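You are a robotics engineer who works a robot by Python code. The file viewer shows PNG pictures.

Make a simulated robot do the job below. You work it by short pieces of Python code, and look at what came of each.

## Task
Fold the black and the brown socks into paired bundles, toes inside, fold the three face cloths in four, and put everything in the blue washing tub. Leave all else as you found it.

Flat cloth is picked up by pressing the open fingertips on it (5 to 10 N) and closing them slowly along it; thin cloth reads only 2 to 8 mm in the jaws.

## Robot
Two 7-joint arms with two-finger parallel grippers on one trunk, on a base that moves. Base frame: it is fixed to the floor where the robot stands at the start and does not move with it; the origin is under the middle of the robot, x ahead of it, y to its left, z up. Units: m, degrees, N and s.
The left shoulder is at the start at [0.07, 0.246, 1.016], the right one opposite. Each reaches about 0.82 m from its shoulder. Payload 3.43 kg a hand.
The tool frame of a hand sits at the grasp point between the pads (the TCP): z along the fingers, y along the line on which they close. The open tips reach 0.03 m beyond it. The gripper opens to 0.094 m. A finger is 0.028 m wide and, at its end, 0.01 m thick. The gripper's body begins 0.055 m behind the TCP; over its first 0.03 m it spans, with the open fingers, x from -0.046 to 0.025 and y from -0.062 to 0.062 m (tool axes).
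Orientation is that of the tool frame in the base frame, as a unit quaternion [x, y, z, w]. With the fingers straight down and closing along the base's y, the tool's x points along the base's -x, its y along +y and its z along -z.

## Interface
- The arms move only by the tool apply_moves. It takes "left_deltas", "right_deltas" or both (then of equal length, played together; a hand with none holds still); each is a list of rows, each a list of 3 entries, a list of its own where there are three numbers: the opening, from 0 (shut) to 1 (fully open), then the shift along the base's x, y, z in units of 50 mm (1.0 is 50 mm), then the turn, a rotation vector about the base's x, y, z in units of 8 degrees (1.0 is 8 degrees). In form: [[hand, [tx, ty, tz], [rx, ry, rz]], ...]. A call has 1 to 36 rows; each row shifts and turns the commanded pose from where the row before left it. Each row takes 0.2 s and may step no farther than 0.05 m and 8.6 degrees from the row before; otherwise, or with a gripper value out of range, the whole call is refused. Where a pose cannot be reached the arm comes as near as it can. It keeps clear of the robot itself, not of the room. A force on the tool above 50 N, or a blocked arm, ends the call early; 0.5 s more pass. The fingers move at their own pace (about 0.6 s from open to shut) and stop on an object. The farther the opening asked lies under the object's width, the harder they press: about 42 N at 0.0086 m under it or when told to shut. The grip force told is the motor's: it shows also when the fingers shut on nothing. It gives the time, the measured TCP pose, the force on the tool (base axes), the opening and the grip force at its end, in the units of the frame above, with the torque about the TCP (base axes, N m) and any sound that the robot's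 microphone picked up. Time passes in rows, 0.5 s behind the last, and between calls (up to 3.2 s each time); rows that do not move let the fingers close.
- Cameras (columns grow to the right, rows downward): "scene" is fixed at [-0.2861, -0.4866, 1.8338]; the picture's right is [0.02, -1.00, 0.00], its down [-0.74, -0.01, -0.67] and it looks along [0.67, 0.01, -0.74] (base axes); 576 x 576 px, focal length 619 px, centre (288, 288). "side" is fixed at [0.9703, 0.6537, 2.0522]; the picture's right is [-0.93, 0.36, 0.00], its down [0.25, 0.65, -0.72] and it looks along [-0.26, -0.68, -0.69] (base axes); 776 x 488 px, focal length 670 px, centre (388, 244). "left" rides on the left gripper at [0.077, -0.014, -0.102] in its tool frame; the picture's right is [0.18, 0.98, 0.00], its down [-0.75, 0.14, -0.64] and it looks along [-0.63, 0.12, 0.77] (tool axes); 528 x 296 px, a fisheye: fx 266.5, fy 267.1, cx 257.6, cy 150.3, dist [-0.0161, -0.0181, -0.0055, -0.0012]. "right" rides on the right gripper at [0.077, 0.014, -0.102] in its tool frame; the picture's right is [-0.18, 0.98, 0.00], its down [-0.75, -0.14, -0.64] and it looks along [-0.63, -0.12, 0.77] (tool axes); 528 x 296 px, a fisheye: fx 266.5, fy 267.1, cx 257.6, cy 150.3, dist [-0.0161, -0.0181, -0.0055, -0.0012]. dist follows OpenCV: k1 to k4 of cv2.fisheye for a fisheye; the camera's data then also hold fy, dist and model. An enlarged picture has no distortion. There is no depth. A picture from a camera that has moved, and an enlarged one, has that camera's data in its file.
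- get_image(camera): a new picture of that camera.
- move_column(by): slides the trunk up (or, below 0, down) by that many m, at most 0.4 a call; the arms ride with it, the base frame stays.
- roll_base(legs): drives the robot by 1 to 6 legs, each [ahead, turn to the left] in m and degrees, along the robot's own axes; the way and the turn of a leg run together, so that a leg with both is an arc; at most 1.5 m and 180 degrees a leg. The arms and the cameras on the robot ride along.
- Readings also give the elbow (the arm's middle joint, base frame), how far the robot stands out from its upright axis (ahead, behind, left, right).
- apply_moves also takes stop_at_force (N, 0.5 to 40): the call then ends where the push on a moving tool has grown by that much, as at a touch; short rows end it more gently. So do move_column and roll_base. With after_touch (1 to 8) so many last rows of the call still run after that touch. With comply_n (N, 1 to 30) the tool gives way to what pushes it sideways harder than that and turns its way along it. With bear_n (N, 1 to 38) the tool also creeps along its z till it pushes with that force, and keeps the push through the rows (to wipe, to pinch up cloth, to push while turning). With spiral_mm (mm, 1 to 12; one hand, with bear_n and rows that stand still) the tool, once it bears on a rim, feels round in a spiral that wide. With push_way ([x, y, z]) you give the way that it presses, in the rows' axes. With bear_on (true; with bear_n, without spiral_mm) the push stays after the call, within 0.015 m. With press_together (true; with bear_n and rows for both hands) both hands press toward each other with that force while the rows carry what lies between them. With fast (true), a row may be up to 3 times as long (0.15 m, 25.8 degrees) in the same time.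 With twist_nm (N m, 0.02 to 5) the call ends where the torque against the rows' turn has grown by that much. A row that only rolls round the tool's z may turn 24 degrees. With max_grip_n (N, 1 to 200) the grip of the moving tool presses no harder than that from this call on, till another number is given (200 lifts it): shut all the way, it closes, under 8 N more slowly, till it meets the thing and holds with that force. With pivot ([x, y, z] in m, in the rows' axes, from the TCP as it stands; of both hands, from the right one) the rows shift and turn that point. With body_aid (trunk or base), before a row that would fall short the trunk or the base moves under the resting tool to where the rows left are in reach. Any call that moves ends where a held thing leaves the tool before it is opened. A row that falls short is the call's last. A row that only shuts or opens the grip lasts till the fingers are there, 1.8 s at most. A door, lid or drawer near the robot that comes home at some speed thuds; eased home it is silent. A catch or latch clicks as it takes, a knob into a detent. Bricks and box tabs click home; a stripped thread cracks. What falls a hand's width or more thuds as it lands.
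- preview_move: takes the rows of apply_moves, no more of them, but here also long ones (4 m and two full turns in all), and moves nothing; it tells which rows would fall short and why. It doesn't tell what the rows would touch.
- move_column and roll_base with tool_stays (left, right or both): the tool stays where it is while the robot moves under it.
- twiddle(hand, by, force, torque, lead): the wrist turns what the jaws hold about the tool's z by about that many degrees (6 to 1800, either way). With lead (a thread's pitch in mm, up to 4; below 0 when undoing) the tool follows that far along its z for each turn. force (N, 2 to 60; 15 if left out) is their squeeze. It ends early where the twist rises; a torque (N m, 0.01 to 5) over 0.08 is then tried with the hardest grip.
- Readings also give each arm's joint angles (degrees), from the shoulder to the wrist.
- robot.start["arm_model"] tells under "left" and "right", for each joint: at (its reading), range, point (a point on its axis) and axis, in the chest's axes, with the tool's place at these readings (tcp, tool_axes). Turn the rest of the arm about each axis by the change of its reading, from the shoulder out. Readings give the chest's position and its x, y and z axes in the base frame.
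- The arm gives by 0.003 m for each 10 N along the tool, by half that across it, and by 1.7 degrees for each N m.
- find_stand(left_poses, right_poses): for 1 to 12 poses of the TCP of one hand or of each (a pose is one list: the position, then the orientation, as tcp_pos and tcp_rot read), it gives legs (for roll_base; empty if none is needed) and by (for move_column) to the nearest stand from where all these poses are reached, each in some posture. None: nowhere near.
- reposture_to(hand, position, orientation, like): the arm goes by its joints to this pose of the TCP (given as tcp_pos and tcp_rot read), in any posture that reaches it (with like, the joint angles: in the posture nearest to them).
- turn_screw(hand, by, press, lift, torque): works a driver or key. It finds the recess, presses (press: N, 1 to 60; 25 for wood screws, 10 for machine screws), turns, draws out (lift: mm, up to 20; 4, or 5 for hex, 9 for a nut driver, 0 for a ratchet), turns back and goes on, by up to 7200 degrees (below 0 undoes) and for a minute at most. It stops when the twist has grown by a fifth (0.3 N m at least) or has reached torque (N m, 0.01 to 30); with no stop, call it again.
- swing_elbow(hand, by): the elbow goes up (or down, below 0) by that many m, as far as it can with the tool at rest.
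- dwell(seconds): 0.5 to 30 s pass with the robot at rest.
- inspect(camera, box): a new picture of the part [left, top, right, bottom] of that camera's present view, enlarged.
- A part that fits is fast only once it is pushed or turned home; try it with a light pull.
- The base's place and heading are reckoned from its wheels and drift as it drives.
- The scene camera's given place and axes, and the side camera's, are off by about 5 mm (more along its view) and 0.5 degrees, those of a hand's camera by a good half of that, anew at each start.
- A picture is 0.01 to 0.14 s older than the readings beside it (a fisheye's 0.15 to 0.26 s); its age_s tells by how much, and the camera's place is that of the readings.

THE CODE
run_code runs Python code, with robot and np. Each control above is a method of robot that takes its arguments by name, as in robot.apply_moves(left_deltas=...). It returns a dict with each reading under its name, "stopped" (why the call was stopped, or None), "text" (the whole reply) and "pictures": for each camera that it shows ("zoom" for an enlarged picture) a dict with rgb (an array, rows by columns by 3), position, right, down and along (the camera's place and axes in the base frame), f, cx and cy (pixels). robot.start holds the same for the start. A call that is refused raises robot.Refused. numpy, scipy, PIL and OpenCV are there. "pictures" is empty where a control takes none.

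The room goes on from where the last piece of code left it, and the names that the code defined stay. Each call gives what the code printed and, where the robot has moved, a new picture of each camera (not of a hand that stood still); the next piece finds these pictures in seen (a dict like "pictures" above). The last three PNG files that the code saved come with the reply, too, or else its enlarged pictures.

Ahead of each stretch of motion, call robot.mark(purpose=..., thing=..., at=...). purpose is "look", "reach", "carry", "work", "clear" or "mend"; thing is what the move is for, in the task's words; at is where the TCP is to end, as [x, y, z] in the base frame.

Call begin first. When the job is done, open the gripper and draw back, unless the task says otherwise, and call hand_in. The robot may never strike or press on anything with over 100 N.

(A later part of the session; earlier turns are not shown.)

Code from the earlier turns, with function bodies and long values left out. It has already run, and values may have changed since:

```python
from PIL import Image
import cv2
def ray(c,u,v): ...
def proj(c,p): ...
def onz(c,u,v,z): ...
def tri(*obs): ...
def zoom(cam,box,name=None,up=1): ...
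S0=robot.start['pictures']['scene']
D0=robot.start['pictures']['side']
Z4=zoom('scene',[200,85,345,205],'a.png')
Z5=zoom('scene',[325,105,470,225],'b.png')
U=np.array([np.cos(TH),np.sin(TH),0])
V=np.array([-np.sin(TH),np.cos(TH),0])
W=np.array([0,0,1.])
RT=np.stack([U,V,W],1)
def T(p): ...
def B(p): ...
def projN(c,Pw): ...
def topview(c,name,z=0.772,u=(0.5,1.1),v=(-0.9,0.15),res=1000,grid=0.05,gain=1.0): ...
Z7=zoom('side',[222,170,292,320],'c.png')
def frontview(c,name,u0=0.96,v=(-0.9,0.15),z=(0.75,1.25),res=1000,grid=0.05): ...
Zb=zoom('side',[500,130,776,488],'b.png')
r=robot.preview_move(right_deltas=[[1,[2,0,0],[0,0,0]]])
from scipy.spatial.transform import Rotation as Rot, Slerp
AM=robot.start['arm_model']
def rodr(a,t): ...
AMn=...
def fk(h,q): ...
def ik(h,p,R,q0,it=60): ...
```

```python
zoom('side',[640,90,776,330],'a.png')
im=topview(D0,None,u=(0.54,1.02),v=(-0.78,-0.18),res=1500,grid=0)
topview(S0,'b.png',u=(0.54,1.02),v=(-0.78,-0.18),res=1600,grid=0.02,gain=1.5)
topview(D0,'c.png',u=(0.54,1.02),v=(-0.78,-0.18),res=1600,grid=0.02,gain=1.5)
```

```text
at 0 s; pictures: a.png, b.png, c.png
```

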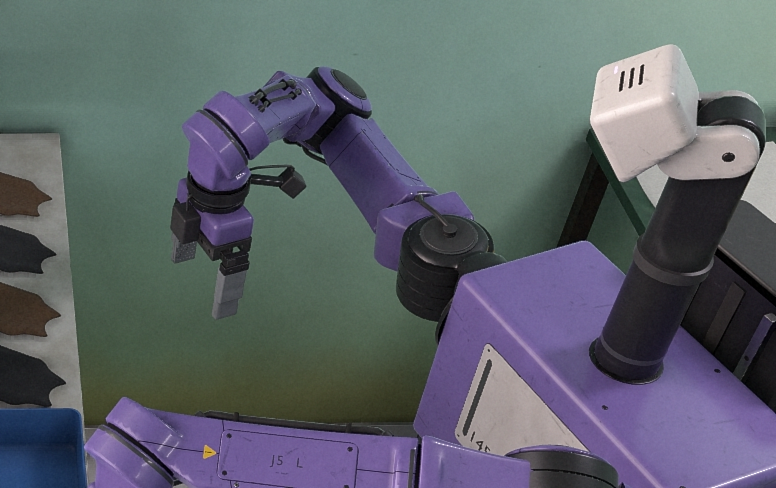

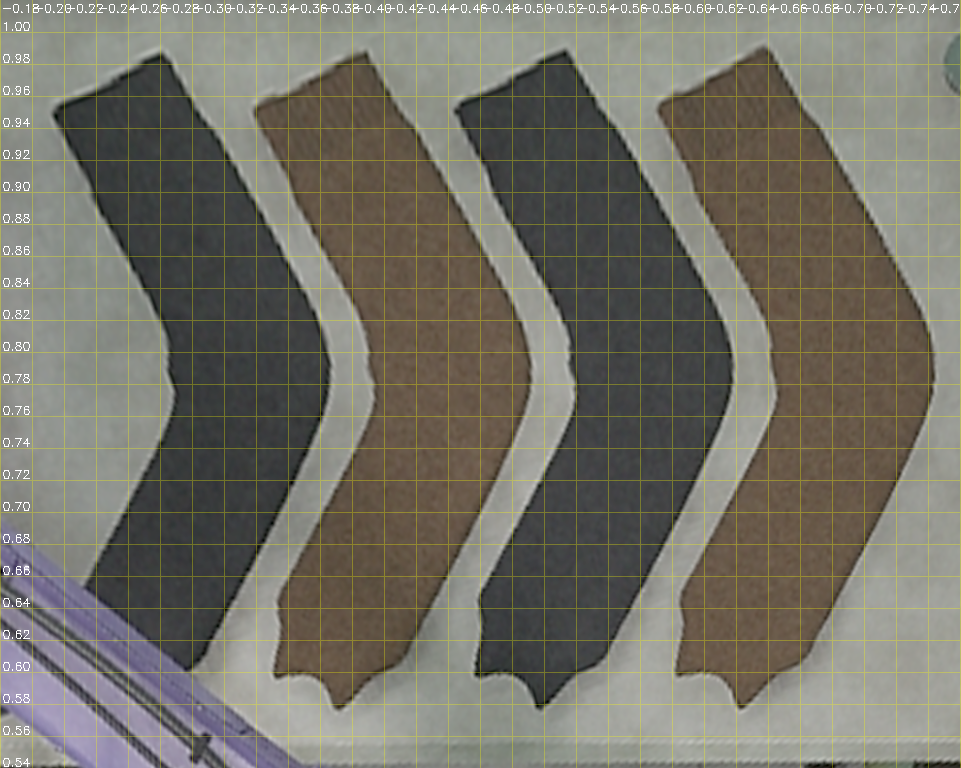

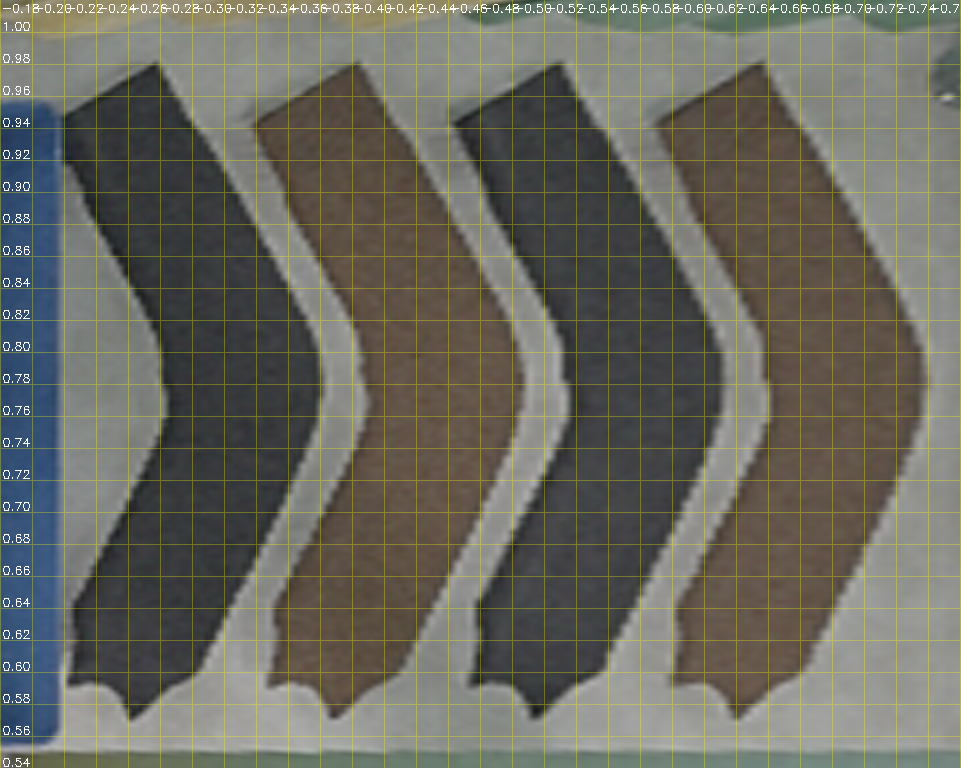

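```python
from scipy.interpolate import PchipInterpolator
ST={'r':robot.start}
OFF={'yaw':0.0,'t':np.zeros(3)}   # odometry frame = Rz(yaw)*world + t
def Rz(a): return rodr(np.array([0,0,1.]),np.radians(a))
def t2o(p): return Rz(OFF['yaw'])@B(p)+OFF['t']
def o2t(p): return T(Rz(OFF['yaw']).T@(np.array(p)-OFF['t']))
def Rt2o(R): return Rz(OFF['yaw'])@RT@R
def Ro2t(R): return RT.T@Rz(OFF['yaw']).T@R
def cur(h):
    r=ST['r']; return np.array(r[h+'_tcp_pos']),Rot.from_quat(r[h+'_tcp_rot']).as_matrix(),r[h+'_width']
def curT(h):
    p,R,w=cur(h); return o2t(p),Ro2t(R),w
def ori(ydeg,lean=0,tilt=0):
    """table axes; tool y heads ydeg; lean: wrist goes toward -x_tool (camera on top); tilt: wrist goes toward +y_tool"""
    y=np.array([np.cos(np.radians(ydeg)),np.sin(np.radians(ydeg)),0]);z=np.array([0,0,-1.]);x=np.cross(y,z)
    R=np.stack([x,y,z],1)
    R=R@rodr(np.array([0,1.,0]),np.radians(lean))
    R=R@rodr(np.array([1.,0,0]),np.radians(tilt))
    return R
def show(r):
    ST['r']={**ST['r'],**r}
    if r.get('stopped'): print('STOPPED',r['stopped'])
    known=('clock','left_','right_','trunk','robot x','stands','chest')
    for l in r['text'].split('\n'):
        if not l.startswith(known): print('  >',l)
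    for h in ('left','right'):
        p,R,w=curT(h); s=ST['r']
        print(h,'p',p.round(4),'z',R[:,2].round(2),'y',R[:,1].round(2),'w',w,'F',T(s[h+'_force']).round(1),'g',s[h+'_grip_force'],'elb',o2t(s[h+'_elbow']).round(3),'q',s[h+'_joint angles'])
    return r
def chestT(stand,zc):
    return np.array([stand[0],stand[1],zc]),Rz(stand[2])
def sols(h,p,R,stand,zc,n=40,seed=0):
    c,Rc=chestT(stand,zc); pl=Rc.T@(np.array(p)-c);Rl=Rc.T@R; rs=np.random.RandomState(seed);out=[]
    for i in range(n):
        q0=AMn[h]['at'] if i==0 else rs.uniform(AMn[h]['rng'][:,0],AMn[h]['rng'][:,1])
        q,e=ik(h,pl,Rl,q0)
        if e<1e-3: out.append((q,Rc@fk(h,q)[2][3]+c))
    return out
print(ori(28,35)); print(ori(208,35))
stand=(0.29,-0.28,-28)
for h,p,R in [('left',(0.924,-0.52,0.803),ori(208,35)),('left',(0.924,-0.645,0.803),ori(208,35)),('left',(0.924,-0.27,0.803),ori(208,35)),('right',(0.63,-0.535,0.803),ori(-28)),('right',(0.63,-0.66,0.803),ori(-28)),('right',(0.83,-0.31,0.82),ori(28))]:
    s=sols(h,p,R,stand,1.016,n=25); print(h,p,len(s))
    for q,e in s[:6]: print('   ',q.round(0),e.round(3))
```

```text
[[-0.3846  0.8829 -0.2693]
 [ 0.7233  0.4695  0.5064]
 [ 0.5736  0.     -0.8192]]
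[[ 0.3846 -0.8829  0.2693]
 [-0.7233 -0.4695 -0.5064]
 [ 0.5736  0.     -0.8192]]
left (0.924, -0.52, 0.803) 16
    [125.  -4.  12.  77.  28. -20. 139.] [ 0.679 -0.236  1.158]
    [ 72.  29. 108.  77.  46.  71.  -7.] [ 0.748 -0.113  0.94 ]
    [122.   7.  25.  77. -16. -20. 171.] [ 0.707 -0.199  1.145]
    [ 126.  -22.   -8.   77. -118.   34.  -82.] [ 0.627 -0.298  1.15 ]
    [123.   4.  22.  77. 163.  19. -25.] [ 0.701 -0.206  1.149]
    [ 101.   27.   65.   77.  -75.  -45. -150.] [ 0.755 -0.124  1.053]
left (0.924, -0.645, 0.803) 13
    [105. -19.   6.  37.  23. -40. 167.] [ 0.66  -0.309  1.059]
    [ 76.  -2. 114.  37.  42.  68. -17.] [ 0.699 -0.261  0.957]
    [105. -17.  13.  37.  13. -39. 171.] [ 0.666 -0.303  1.058]
    [104. -15.  19.  37. 163.  39. -25.] [ 0.673 -0.298  1.057]
    [  88.   -1.   80.   37.  -71.  -55. -161.] [ 0.707 -0.259  1.   ]
    [  84.   -0.   92.   37.  -82.  -60. -160.] [ 0.707 -0.258  0.985]
left (0.924, -0.27, 0.803) 14
    [145.  33.  -1. 108.  20. -16. 110.] [ 0.685 -0.033  1.199]
    [ 70.  75. 103. 108.  69.  59. -18.] [0.681 0.1   0.988]
    [142.  53.  14. 108. -51. -24. 171.] [0.692 0.043 1.14 ]
    [ 127.  -22.  -38.  108.  -97.   70. -137.] [ 0.631 -0.286  1.163]
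    [ 73.  76. 100. 108.  70.  58. -18.] [0.682 0.1   0.991]
    [ 145.   28.   -4.  108. -149.   18.  -95.] [ 0.682 -0.055  1.208]
right (0.63, -0.535, 0.803) 12
    [134.  14.  42. 113. -38. -57. 171.] [ 0.407 -0.678  1.2  ]
    [ 65.  32. 111. 113.  25. 132. -63.] [ 0.389 -0.757  0.917]
    [134.  14.  42. 113. -38. -57. 171.] [ 0.407 -0.678  1.2  ]
    [114.  29.  62. 113.  81.  80. -36.] [ 0.401 -0.75   1.112]
    [ 108.   31.   68.  113.  -55.  -86. -167.] [ 0.4   -0.76   1.089]
    [  91.   35.   85.  113.  -58. -103. -159.] [ 0.395 -0.774  1.02 ]
right (0.63, -0.66, 0.803) 12
    [ 67.  47. 112. 108.  34. 124. -76.] [ 0.327 -0.797  0.943]
    [117.  42.  54. 108. -52. -82. 170.] [ 0.34  -0.786  1.107]
    [100.  48.  75. 108.  64.  97. -61.] [ 0.331 -0.804  1.044]
    [ 147.  -22.   -2.  108. -163.   48. -115.] [ 0.437 -0.516  1.227]
    [ -55.  143. -136.  108.  -48.  -73.  165.] [ 0.348 -0.769  1.139]
    [100.  48.  75. 108.  65.  96. -60.] [ 0.331 -0.804  1.046]
right (0.83, -0.31, 0.82) 0
at 0 s; pictures: none, as the robot has not moved
```

```python
from scipy.optimize import least_squares
def sim_legs(s,legs,n=20):
    s=np.array(s,float);out=[s.copy()]
    for d,a in legs:
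        for i in range(n):
            h=np.radians(s[2]+a/n/2); s=s+np.array([d/n*np.cos(h),d/n*np.sin(h),a/n]); out.append(s.copy())
    return np.array(out)
A=np.array([0.265,-0.245,-28.])
s0=np.array([0,0,20.3])
for L1 in (0.05,0.1,0.15):
    f=lambda x:(sim_legs(s0,[(L1,x[0]),(x[1],x[2])])[-1]-A)*[1,1,0.01]
    x=least_squares(f,[-70,0.3,20]).x; print(L1,x)
    path=sim_legs(s0,[(L1,x[0]),(x[1],x[2])])
    for nm,pl in (('relbow',(0.2,-0.46)),('lhand',Rz(-A[2])[:2,:2]@(np.array([0.86,-0.49])-A[:2]))):
        q=np.array([p[:2]+Rz(p[2])[:2,:2]@pl for p in path]); print('  ',nm,q.min(0),q.max(0))
def ease(n,a=2):
    v=np.ones(n)
    for i in range(min(a,n//2)):
        v[i]=v[-1-i]=(i+1)/(a+1)
    return np.cumsum(v)/v.sum()
def plan(wps,vmax=0.035,wmax=7.5,n=None,a=2,frame='T',start=None):
    """wps: {hand:[(p,R,open_m),...]} equal counts; smooth path from the present pose; returns {hand: rows}"""
    H=list(wps); K=len(wps[H[0]]); D={}
    for h in H:
        p0,R0,w0=cur(h) if start is None else start[h]
        ps=[p0];Rs=[R0];ws=[GRIP[h]]
        for p,R,w in wps[h]:
            ps.append(ps[-1] if p is None else (t2o(p) if frame=='T' else np.array(p,float)))
            Rs.append(Rs[-1] if R is None else (Rt2o(R) if frame=='T' else R))
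            ws.append(ws[-1] if w is None else w)
        D[h]=(np.array(ps),Rot.from_matrix(np.array(Rs)),np.array(ws))
    seg=np.zeros(K)
    for h in H:
        ps,Rs,ws=D[h]
        seg=np.maximum(seg,np.linalg.norm(np.diff(ps,axis=0),axis=1)/vmax)
        seg=np.maximum(seg,np.degrees((Rs[1:]*Rs[:-1].inv()).magnitude())/wmax)
    seg=np.maximum(seg,0.3); t=np.r_[0,np.cumsum(seg)]
    N=n or max(1,int(np.ceil(t[-1]+min(a,t[-1]/2))))
    while True:
        tt=np.r_[0,ease(N,a)*t[-1]]; tt[-1]=t[-1]; rows={};ok=True
        for h in H:
            ps,Rs,ws=D[h]
            pp=PchipInterpolator(t,ps)(tt) if K>1 else ps[0]+np.outer(tt/t[-1],ps[1]-ps[0])
            RR=Slerp(t,Rs)(np.clip(tt,0,t[-1])); ww=np.interp(tt,t,ws)
            dp=np.diff(pp,axis=0); dr=np.degrees((RR[1:]*RR[:-1].inv()).as_rotvec())
            if np.linalg.norm(dp,axis=1).max()>0.0495 or np.linalg.norm(dr,axis=1).max()>8.5: ok=False
            rows[h]=[[float(np.clip(ww[i+1]/0.094,0,1)),(dp[i]/0.05).tolist(),(dr[i]/8).tolist()] for i in range(N)]
        if ok: return rows
        N+=1
GRIP={'left':0.094,'right':0.094}
def prev(rows):
    N=len(next(iter(rows.values())))
    r=robot.preview_move(**{h+'_deltas':v[:36] for h,v in rows.items()}); print(N,'rows:',r['text']); return r
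def run(rows,**kw):
    N=len(next(iter(rows.values()))); assert N<=36,N
    r=robot.apply_moves(**{h+'_deltas':v for h,v in rows.items()},**kw)
    for h in rows: GRIP[h]=rows[h][-1][0]*0.094
    return show(r)
def mark(purpose,thing,p): robot.mark(purpose=purpose,thing=thing,at=[float(x) for x in t2o(p)])
# ready poses, carried to where the robot stands now
def relpose(p,R,stand,now):
    pl=Rz(-stand[2])@(np.array(p)-[stand[0],stand[1],0]); return Rz(now[2])@pl+[now[0],now[1],0],Rz(now[2]-stand[2])@R
Lr=relpose((0.86,-0.49,0.93),ori(28,-22),A,s0); Rr=relpose((0.62,-0.53,0.93),ori(152),A,s0)
print(Lr,Rr)
rows=plan({'left':[(*Lr,0.055)],'right':[(*Rr,0.055)]}); prev(rows)
```

```text
0.05 [-83.7448   0.3239  35.4448]
   relbow [-0.2796 -0.7451] [ 0.3472 -0.362 ]
   lhand [ 0.3851 -0.5715] [0.86   0.2813]
0.1 [-89.5402   0.2828  41.2402]
   relbow [-0.2772 -0.7451] [ 0.3472 -0.362 ]
   lhand [ 0.368  -0.6184] [0.86   0.2813]
0.15 [-95.2004   0.2417  46.9004]
   relbow [-0.2735 -0.7451] [ 0.3472 -0.362 ]
   lhand [ 0.3462 -0.6654] [0.86   0.2813]
(array([0.5787, 0.2813, 0.93  ]), array([[-0.9008,  0.2368,  0.3639],
       [ 0.2196,  0.9715, -0.0887],
       [-0.3746,  0.    , -0.9272]])) (array([0.4489, 0.0755, 0.93  ]), array([[ 0.3469, -0.9379,  0.    ],
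       [-0.9379, -0.3469,  0.    ],
       [ 0.    ,  0.    , -1.    ]]))
14 rows: every row is in reach
at 0 s; pictures: scene, side
```

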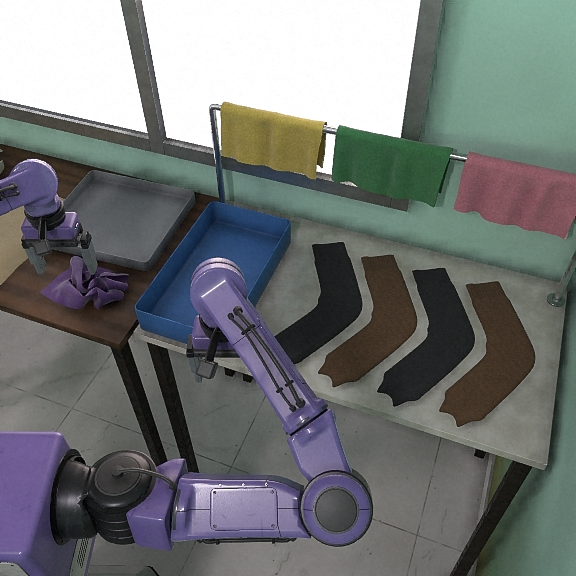

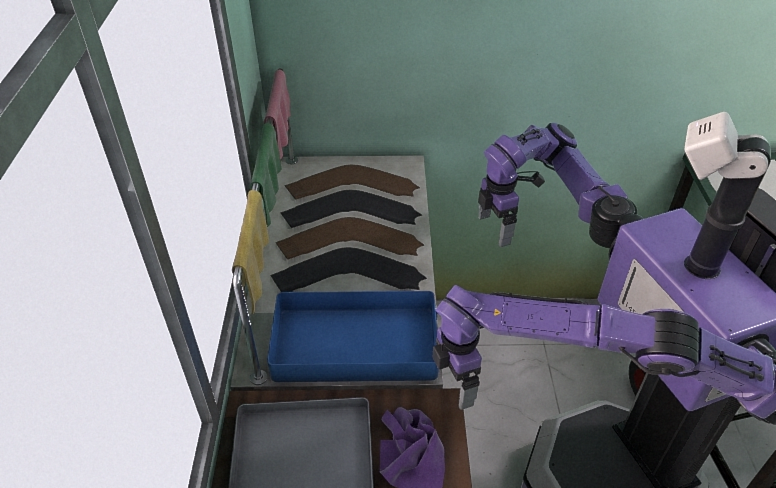

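```python
Lr=relpose((0.86,-0.49,0.94),ori(28,-22),A,s0); Rr=relpose((0.62,-0.53,0.94),ori(152),A,s0)
rows=plan({'left':[(*Lr,0.06)],'right':[(*Rr,0.06)]})
mark('reach','black sock',(0.62,-0.53,0.94))
r=run(rows); print(r['stands out'],r['chest position'])
```

```text
> left joints allow a turn about the tool's z of: [210.0, -180.0]
  > right joints allow a turn about the tool's z of: [230.0, -230.0]
left p [0.5794 0.2816 0.9405] z [ 0.36 -0.09 -0.93] y [0.24 0.97 0.  ] w 0.0598 F [-0.1 -0.5  0.6] g 0.1 elb [0.188 0.366 1.187] q [130.7, 10.1, 40.6, 71.9, -21.6, -60.6, 17.8]
right p [0.4488 0.0754 0.9401] z [-0.  0. -1.] y [-0.94 -0.35  0.  ] w 0.0598 F [-0.  -0.4 -0.1] g 0.1 elb [ 0.44  -0.241  1.016] q [87.7, 32.3, 111.1, 105.5, -31.4, -141.2, 38.1]
[0.68, 0.27, 0.36, 0.45] [0.0001, -0.0001, 1.0159]
at 4 s; pictures: scene, right, left, side
```

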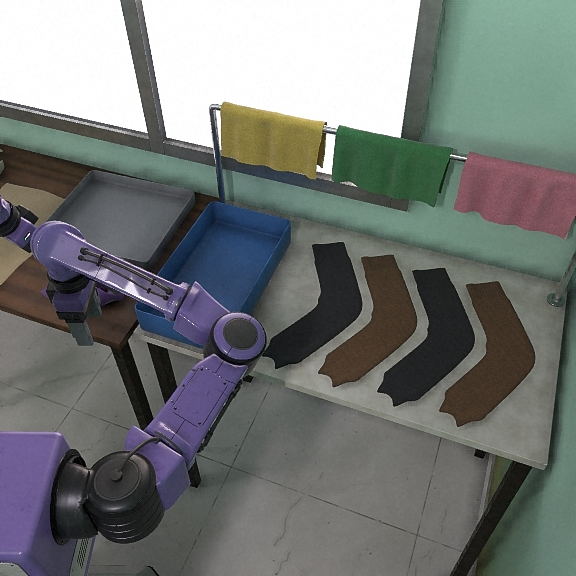

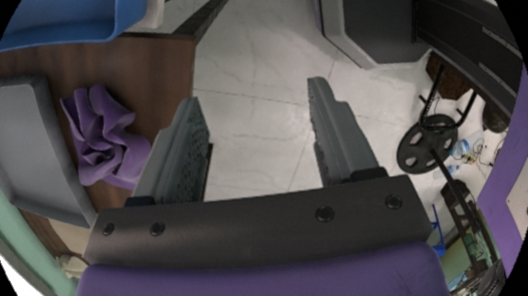

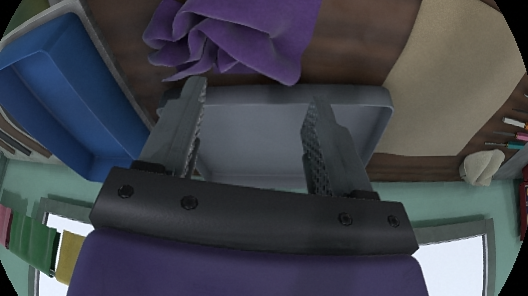

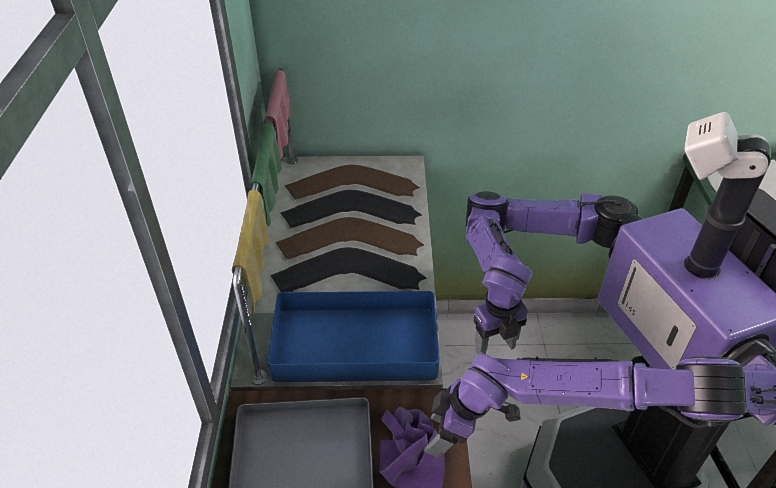

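```python
c=seen['right']
Image.fromarray(c['rgb']).resize((1584,888),Image.LANCZOS).save('a.png')
for u,v,z in [(425,145,0.0),(425,145,0.15),(400,160,0.0),(425,120,0.0),(440,80,0.0),(365,65,0.2),(325,25,0.2),(410,60,0.2)]:
    print((u,v,z),onz(c,u,v,z))
zoom('side',[600,330,776,488],'b.png')
print(onz(D0,633,385,0.1),onz(D0,720,455,0.1),onz(D0,720,455,0.0))
```

```text
(425, 145, 0.0) [-0.3865  0.837   0.    ]
(425, 145, 0.15) [-0.2683  0.6928  0.15  ]
(400, 160, 0.0) [-0.2261  0.9248  0.    ]
(425, 120, 0.0) [-0.3418  0.6524  0.    ]
(440, 80, 0.0) [-0.3964  0.4113  0.    ]
(365, 65, 0.2) [0.1169 0.2168 0.2   ]
(325, 25, 0.2) [0.2535 0.059  0.2   ]
(410, 60, 0.2) [-0.0719  0.2078  0.2   ]
[-0.2979 -0.2954  0.1   ] [-0.3968  0.0243  0.1   ] [-0.4668 -0.008   0.    ]
at 4 s; pictures: a.png, b.png
```

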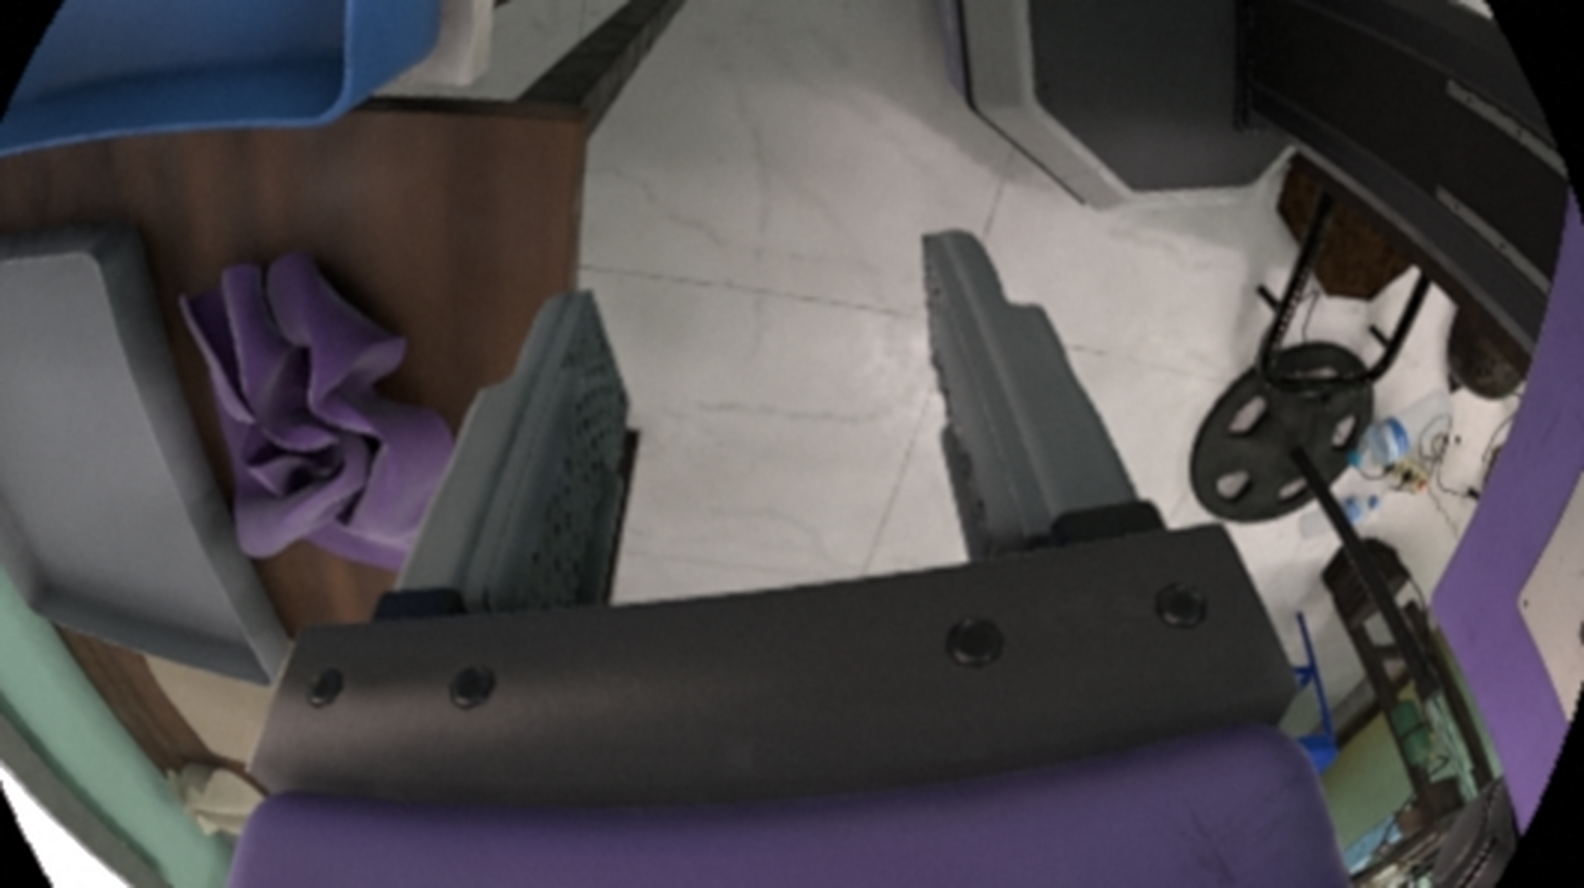

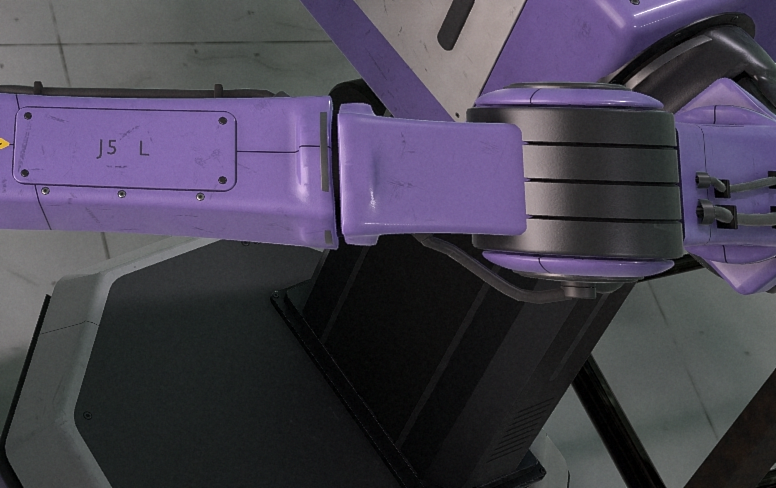

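```python
f=lambda x:(sim_legs(s0,[(0.03,x[0]),(x[1],0),(0.10,x[2])])[-1]-A)*[1,1,0.01]
x=least_squares(f,[-70,0.2,20]).x; print(x)
legs=[[0.03,float(x[0])],[float(x[1]),0.0],[0.10,float(x[2])]]
path=sim_legs(s0,legs)
for nm,pl in (('relbow',(0.33,-0.378)),('lhand',Rz(-A[2])[:2,:2]@(np.array([0.86,-0.49])-A[:2]))):
    q=np.array([p[:2]+Rz(p[2])[:2,:2]@pl for p in path]); print('  ',nm,q.min(0),q.max(0))
mark('reach','black sock',(0.62,-0.53,0.94))
r=show(robot.roll_base(legs=legs)); print(r['robot x, y, heading'],r['stands out'],r['chest position'])
```

```text
[-68.3275   0.238   20.0275]
   relbow [-0.0329 -0.7337] [ 0.4406 -0.24  ]
   lhand [ 0.5025 -0.6177] [0.86   0.2813]
left p [ 0.846  -0.5165  0.9408] z [ 0.17 -0.34 -0.93] y [0.9  0.44 0.  ] w 0.0598 F [-0.4 -0.   0.7] g 0.1 elb [ 0.659 -0.164  1.188] q [130.8, 10.1, 40.4, 72.1, -21.5, -60.5, 17.8]
right p [ 0.6052 -0.549   0.9399] z [ 0.  0. -1.] y [-0.87  0.5   0.  ] w 0.0598 F [-0.5 -0.3 -0.6] g 0.0 elb [ 0.358 -0.746  1.018] q [88.0, 32.2, 110.6, 105.4, -31.7, -140.8, 38.2]
[0.1513, -0.331, -50.0] [0.68, 0.27, 0.36, 0.45] [0.154, -0.3282, 1.016]
at 10 s; pictures: scene, right, left, side
```

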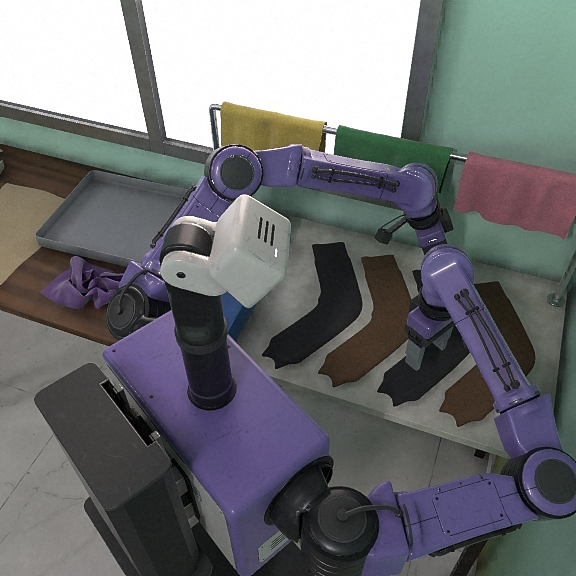

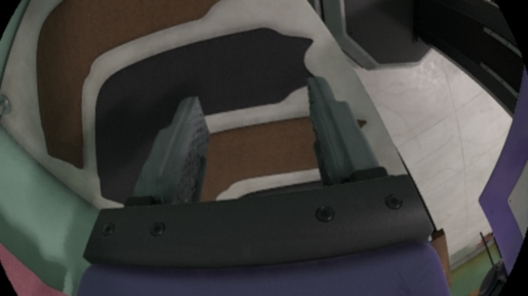

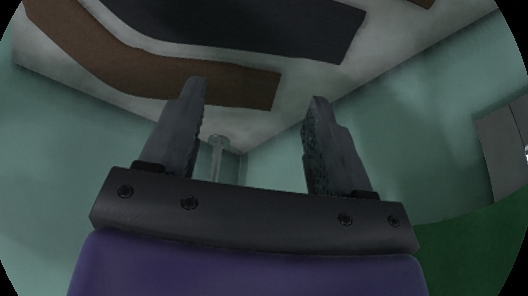

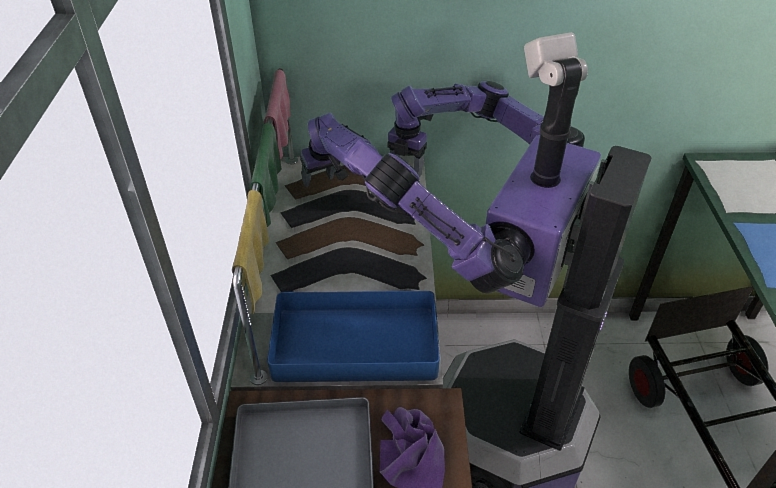

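```python
def camT(c):
    """hand camera in odometry frame -> corrected world frame"""
    d=dict(c); Ri=Rz(OFF['yaw']).T
    d['position']=Ri@(np.array(c['position'])-OFF['t'])
    for k in ('right','down','along'): d[k]=Ri@np.array(c[k])
    return d
HL=seen['left'];HR=seen['right']
topview(camT(HL),'a.png',z=0.774,u=(0.54,1.04),v=(-0.86,-0.3),res=1500,grid=0.05,gain=1.5)
topview(camT(HR),'b.png',z=0.774,u=(0.54,1.04),v=(-0.86,-0.3),res=1500,grid=0.05,gain=1.5)
topview(D0,'c.png',z=0.774,u=(0.54,1.04),v=(-0.86,-0.3),res=1500,grid=0.05,gain=1.5);
```

```text
at 10 s; pictures: a.png, b.png, c.png
```

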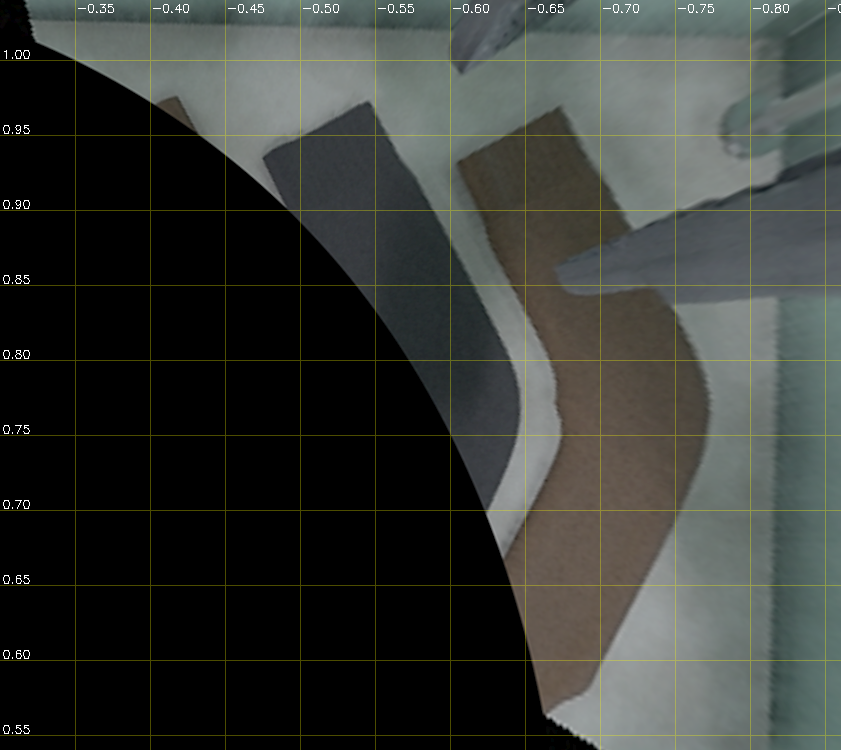

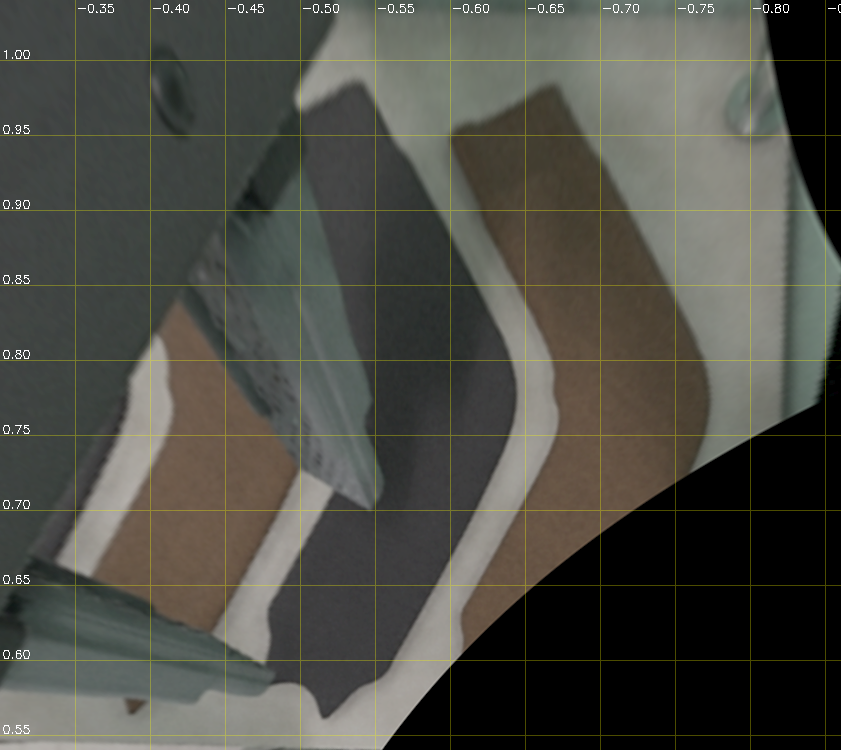

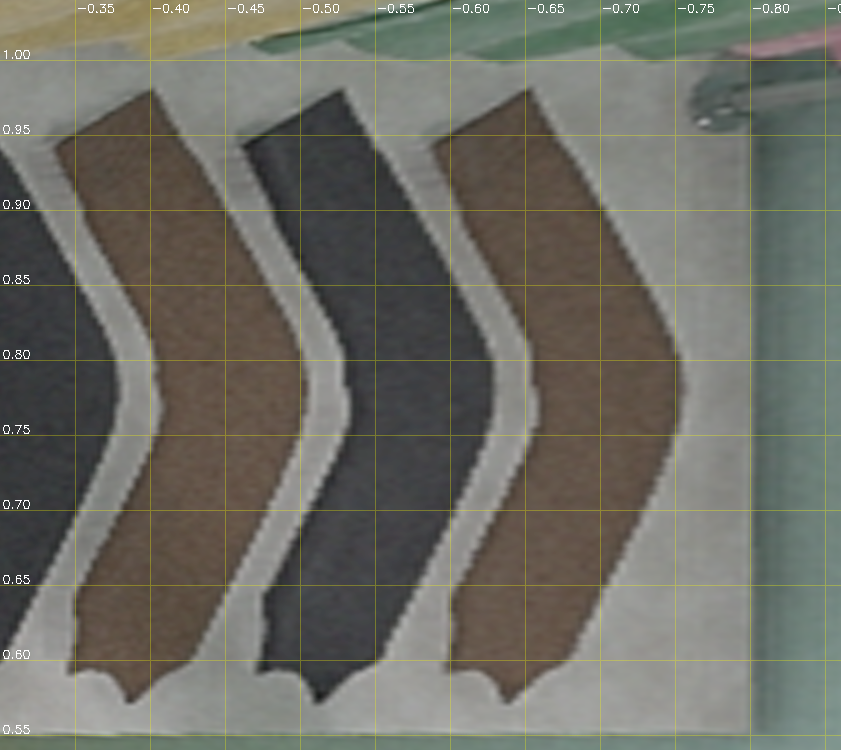

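```python
def fit_off(pairs):
    """pairs: (world uv, uv as seen with the present OFF)"""
    a=np.array([B([*p[0],0])[:2] for p in pairs]); b=np.array([t2o([*p[1],0])[:2] for p in pairs])
    am,bm=a.mean(0),b.mean(0); aa,bb=a-am,b-bm
    yaw=np.degrees(np.arctan2((aa[:,0]*bb[:,1]-aa[:,1]*bb[:,0]).sum(),(aa*bb).sum()))
    t=bm-Rz(yaw)[:2,:2]@am
    print('res',(a@Rz(yaw)[:2,:2].T+t-b).round(4).tolist())
    OFF['yaw']=yaw;OFF['t']=np.r_[t,0]; print(OFF)
fit_off([((0.9443,-0.4642),(0.935,-0.475)),((0.984,-0.532),(0.972,-0.546)),((0.5722,-0.516),(0.562,-0.516)),((0.785,-0.633),(0.772,-0.645)),((0.9443,-0.589),(0.932,-0.604)),((0.984,-0.658),(0.970,-0.673)),((0.60,-0.556),(0.59,-0.558))])
CUF=np.array([0.919,-0.523]);TOE=np.array([0.635,-0.528])
RL=ori(29,-22);RR_=ori(152)
rows=plan({'left':[((0.905,-0.515,0.875),RL,0.06),((*CUF,0.828),RL,0.06)],'right':[((0.63,-0.53,0.875),RR_,0.06),((*TOE,0.825),RR_,0.06)]},vmax=0.03)
mark('reach','black sock',(*TOE,0.81))
r=run(rows); print(r['stands out'],r['chest position'])
```

```text
res [[-0.0001, -0.0028], [0.0011, -0.0011], [-0.0003, -0.0017], [0.0006, 0.0037], [0.0005, 0.0015], [-0.0004, 0.0006], [-0.0013, -0.0001]]
{'yaw': np.float64(-1.8041759210432406), 't': array([0.0118, 0.0128, 0.    ])}
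  > left joints allow a turn about the tool's z of: [190.0, -190.0]
  > right joints allow a turn about the tool's z of: [220.0, -220.0]
left p [ 0.9195 -0.5233  0.8274] z [ 0.18 -0.33 -0.93] y [ 0.88  0.48 -0.  ] w 0.0598 F [-0.6 -0.   0.6] g 0.1 elb [ 0.687 -0.205  1.094] q [109.9, 4.5, 39.4, 50.7, -23.1, -56.9, 8.4]
right p [ 0.6354 -0.5279  0.8253] z [ 0.  0. -1.] y [-0.88  0.47  0.  ] w 0.0598 F [-0.7 -0.1  0. ] g 0.1 elb [ 0.381 -0.729  0.929] q [68.6, 27.5, 112.8, 104.9, -55.2, -135.2, 31.9]
[0.75, 0.27, 0.33, 0.42] [0.1545, -0.3284, 1.0168]
at 12 s; pictures: scene, right, left, side
```

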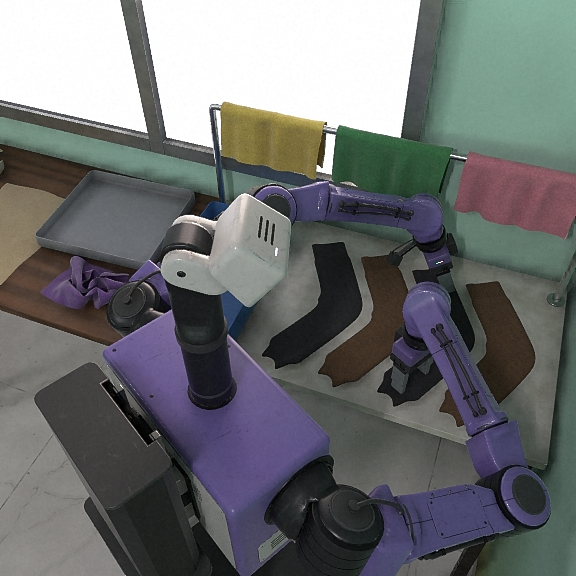

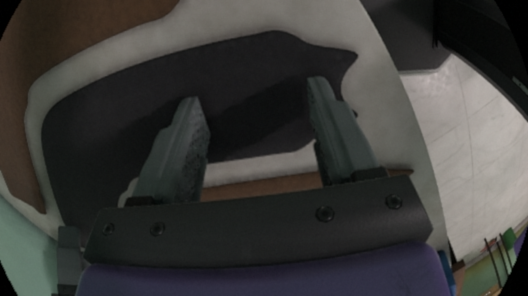

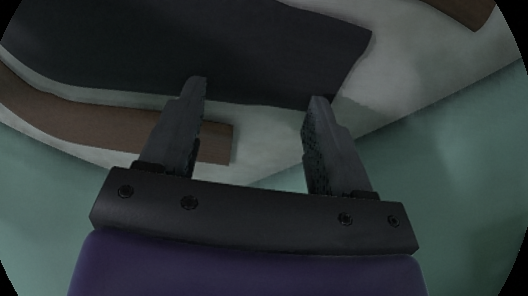

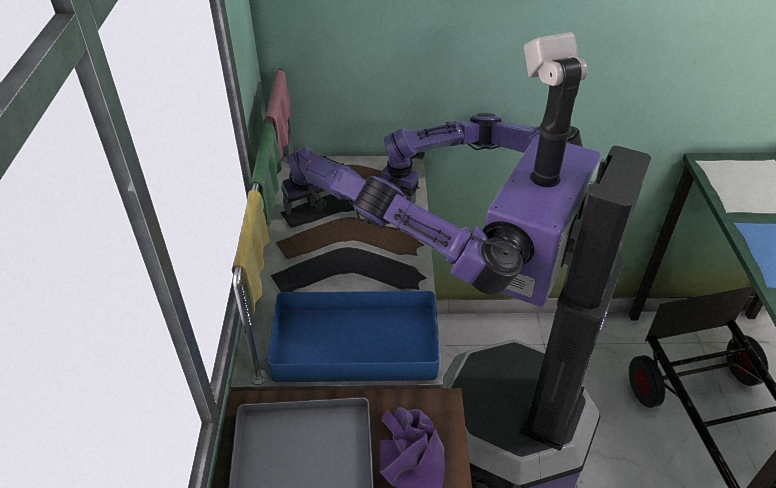

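```python
def tips(p,R,w):
    out=[]
    for s in (1,-1):
        out.append(np.array([p+R@np.array([x,s*y,0.03]) for x,y in [(-0.014,w/2),(0.014,w/2),(0.014,w/2+0.01),(-0.014,w/2+0.01)]]))
    return out
def tv(c,name,u,v,z=0.775,res=2500,grid=0.02,gain=1.6,marks=(),polys=()):
    if c.get('model')=='fisheye' or c.get('hand'): c=camT(c)
    topview(c,name,z=z,u=u,v=v,res=res,grid=grid,gain=gain)
    im=np.array(Image.open(name))
    px=lambda p:(int(round((v[1]-p[1])*res)),int(round((u[1]-p[0])*res)))
    for P_ in polys: cv2.polylines(im,[np.array([px(p) for p in P_])],True,(255,0,0),1)
    for p in marks: cv2.drawMarker(im,px(p),(0,255,255),cv2.MARKER_CROSS,12,1)
    Image.fromarray(im).save(name)
tv(seen['left'],'a.png',(0.82,1.02),(-0.62,-0.42),polys=tips(*curT('left')))
tv(seen['right'],'b.png',(0.54,0.74),(-0.63,-0.43),polys=tips(*curT('right')))
```

```text
at 12 s; pictures: a.png, b.png
```

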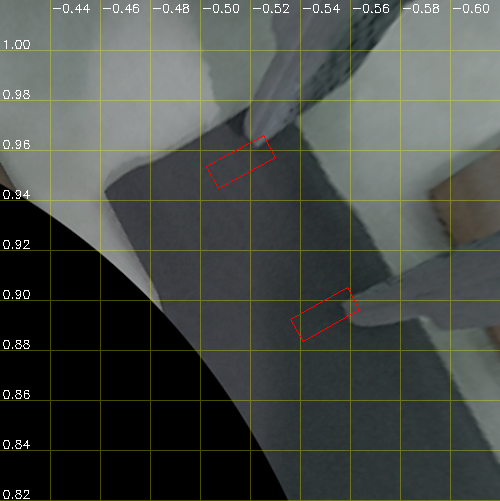

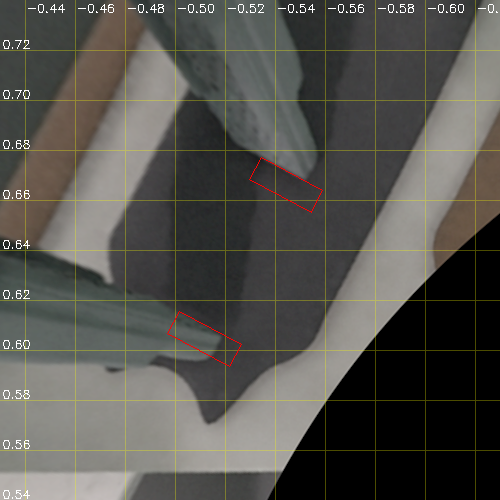

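```python
def pinch_rows(h,n=8,shift=(0,0,0),pre=2,post=2,w1=0.0):
    w0=GRIP[h]/0.094; d=(Rz(OFF['yaw'])@B(shift)/0.05/n).tolist()
    return [[w0,[0,0,0],[0,0,0]] for _ in range(pre)]+[[float(w0+(w1/0.094-w0)*(i+1)/n),d,[0,0,0]] for i in range(n)]+[[w1/0.094,[0,0,0],[0,0,0]] for _ in range(post)]
mark('work','black sock',(*TOE,0.805))
r=run({'left':pinch_rows('left'),'right':pinch_rows('right')},bear_n=7,push_way=[0,0,-1])
print(r['text'])
```

```text
> left joints allow a turn about the tool's z of: [190.0, -190.0]
  > right joints allow a turn about the tool's z of: [220.0, -220.0]
left p [ 0.9185 -0.5226  0.8155] z [ 0.19 -0.33 -0.93] y [0.87 0.49 0.  ] w 0.0032 F [ 0.6 -0.1  7.8] g 36.6 elb [ 0.688 -0.207  1.09 ] q [109.1, 4.3, 38.5, 51.1, -23.7, -54.6, 8.1]
right p [ 0.6351 -0.5276  0.8128] z [ 0. -0. -1.] y [-0.88  0.47 -0.  ] w 0.0032 F [ 1.1 -0.7  6.3] g 37.0 elb [ 0.379 -0.728  0.921] q [66.8, 27.6, 112.6, 104.8, -58.2, -133.5, 29.8]
clock: 16.2
left_tcp_pos: [0.6676, -0.8159, 0.8155]
left_tcp_rot: [0.649, 0.736, -0.127, 0.146]
left_force: [0.5, -0.3, 7.8]
left_mean force: [-0.22, 0.14, 3.63]
left_moment: [0.04, -0.04, 0.01]
left_width: 0.0032
left_grip_force: 36.6
left_joint angles: [109.1, 4.3, 38.5, 51.1, -23.7, -54.6, 8.1]
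left_elbow: [0.572, -0.437, 1.09]
right_tcp_pos: [0.4029, -0.7143, 0.8128]
right_tcp_rot: [-0.344, 0.939, -0.001, 0.001]
right_force: [0.8, -1.0, 6.3]
right_mean force: [-0.06, -0.39, 3.58]
right_moment: [0.0, -0.02, 0.02]
right_width: 0.0032
right_grip_force: 37.0
right_joint angles: [66.8, 27.6, 112.6, 104.8, -58.2, -133.5, 29.8]
right_elbow: [0.09, -0.804, 0.921]
left joints allow a turn about the tool's z of: [190.0, -190.0]
right joints allow a turn about the tool's z of: [220.0, -220.0]
trunk travel left (down, up): [-0.596, 0.244]
robot x, y, heading: [0.1514, -0.331, -50.0]
stands out: [0.73, 0.27, 0.33, 0.43]
chest position: [0.1536, -0.3274, 1.0168]
chest axes: [[0.6444, -0.7647, 0.0013], [0.7647, 0.6444, 0.0], [-0.0008, 0.001, 1.0]]
at 16 s; pictures: scene, right, left, side
```

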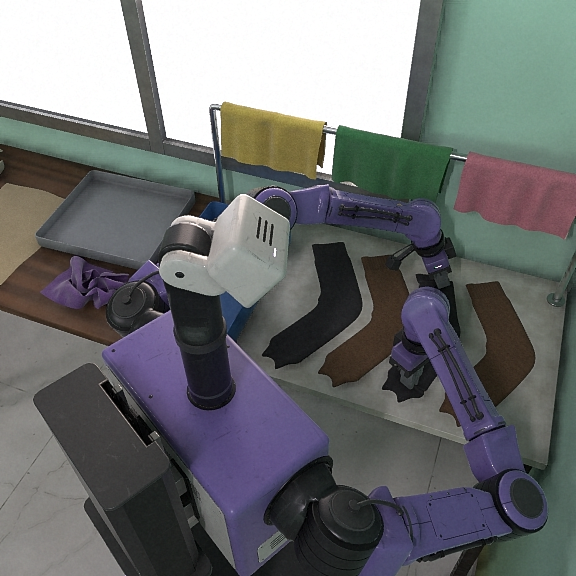

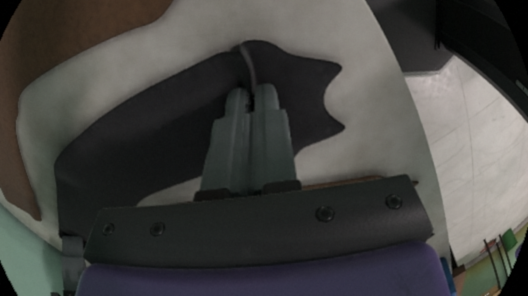

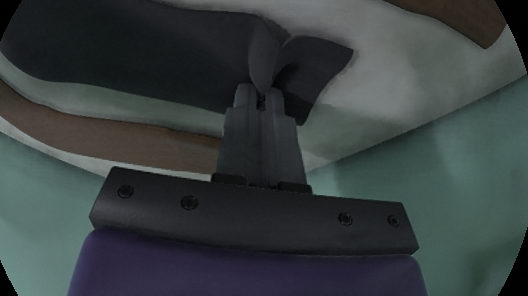

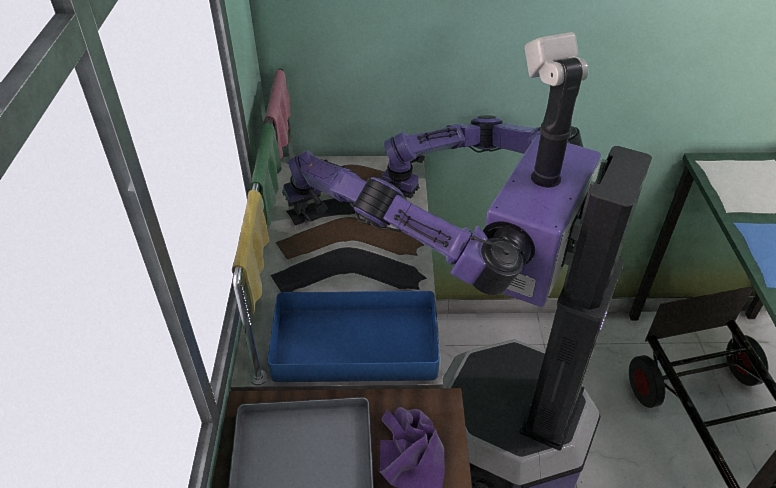

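```python
def big(c,name,s=2,gain=1.6,rot=False):
    im=(255*(c['rgb']/255.)**(1/gain)).astype(np.uint8)
    im=Image.fromarray(im).resize((im.shape[1]*s,im.shape[0]*s),Image.LANCZOS)
    if rot: im=im.rotate(180)
    im.save(name)
big(seen['right'],'a.png');big(seen['left'],'b.png')
big(zoom('scene',[360,240,510,420]),'c.png',s=1)
```

```text
at 16 s; pictures: a.png, b.png, c.png
```

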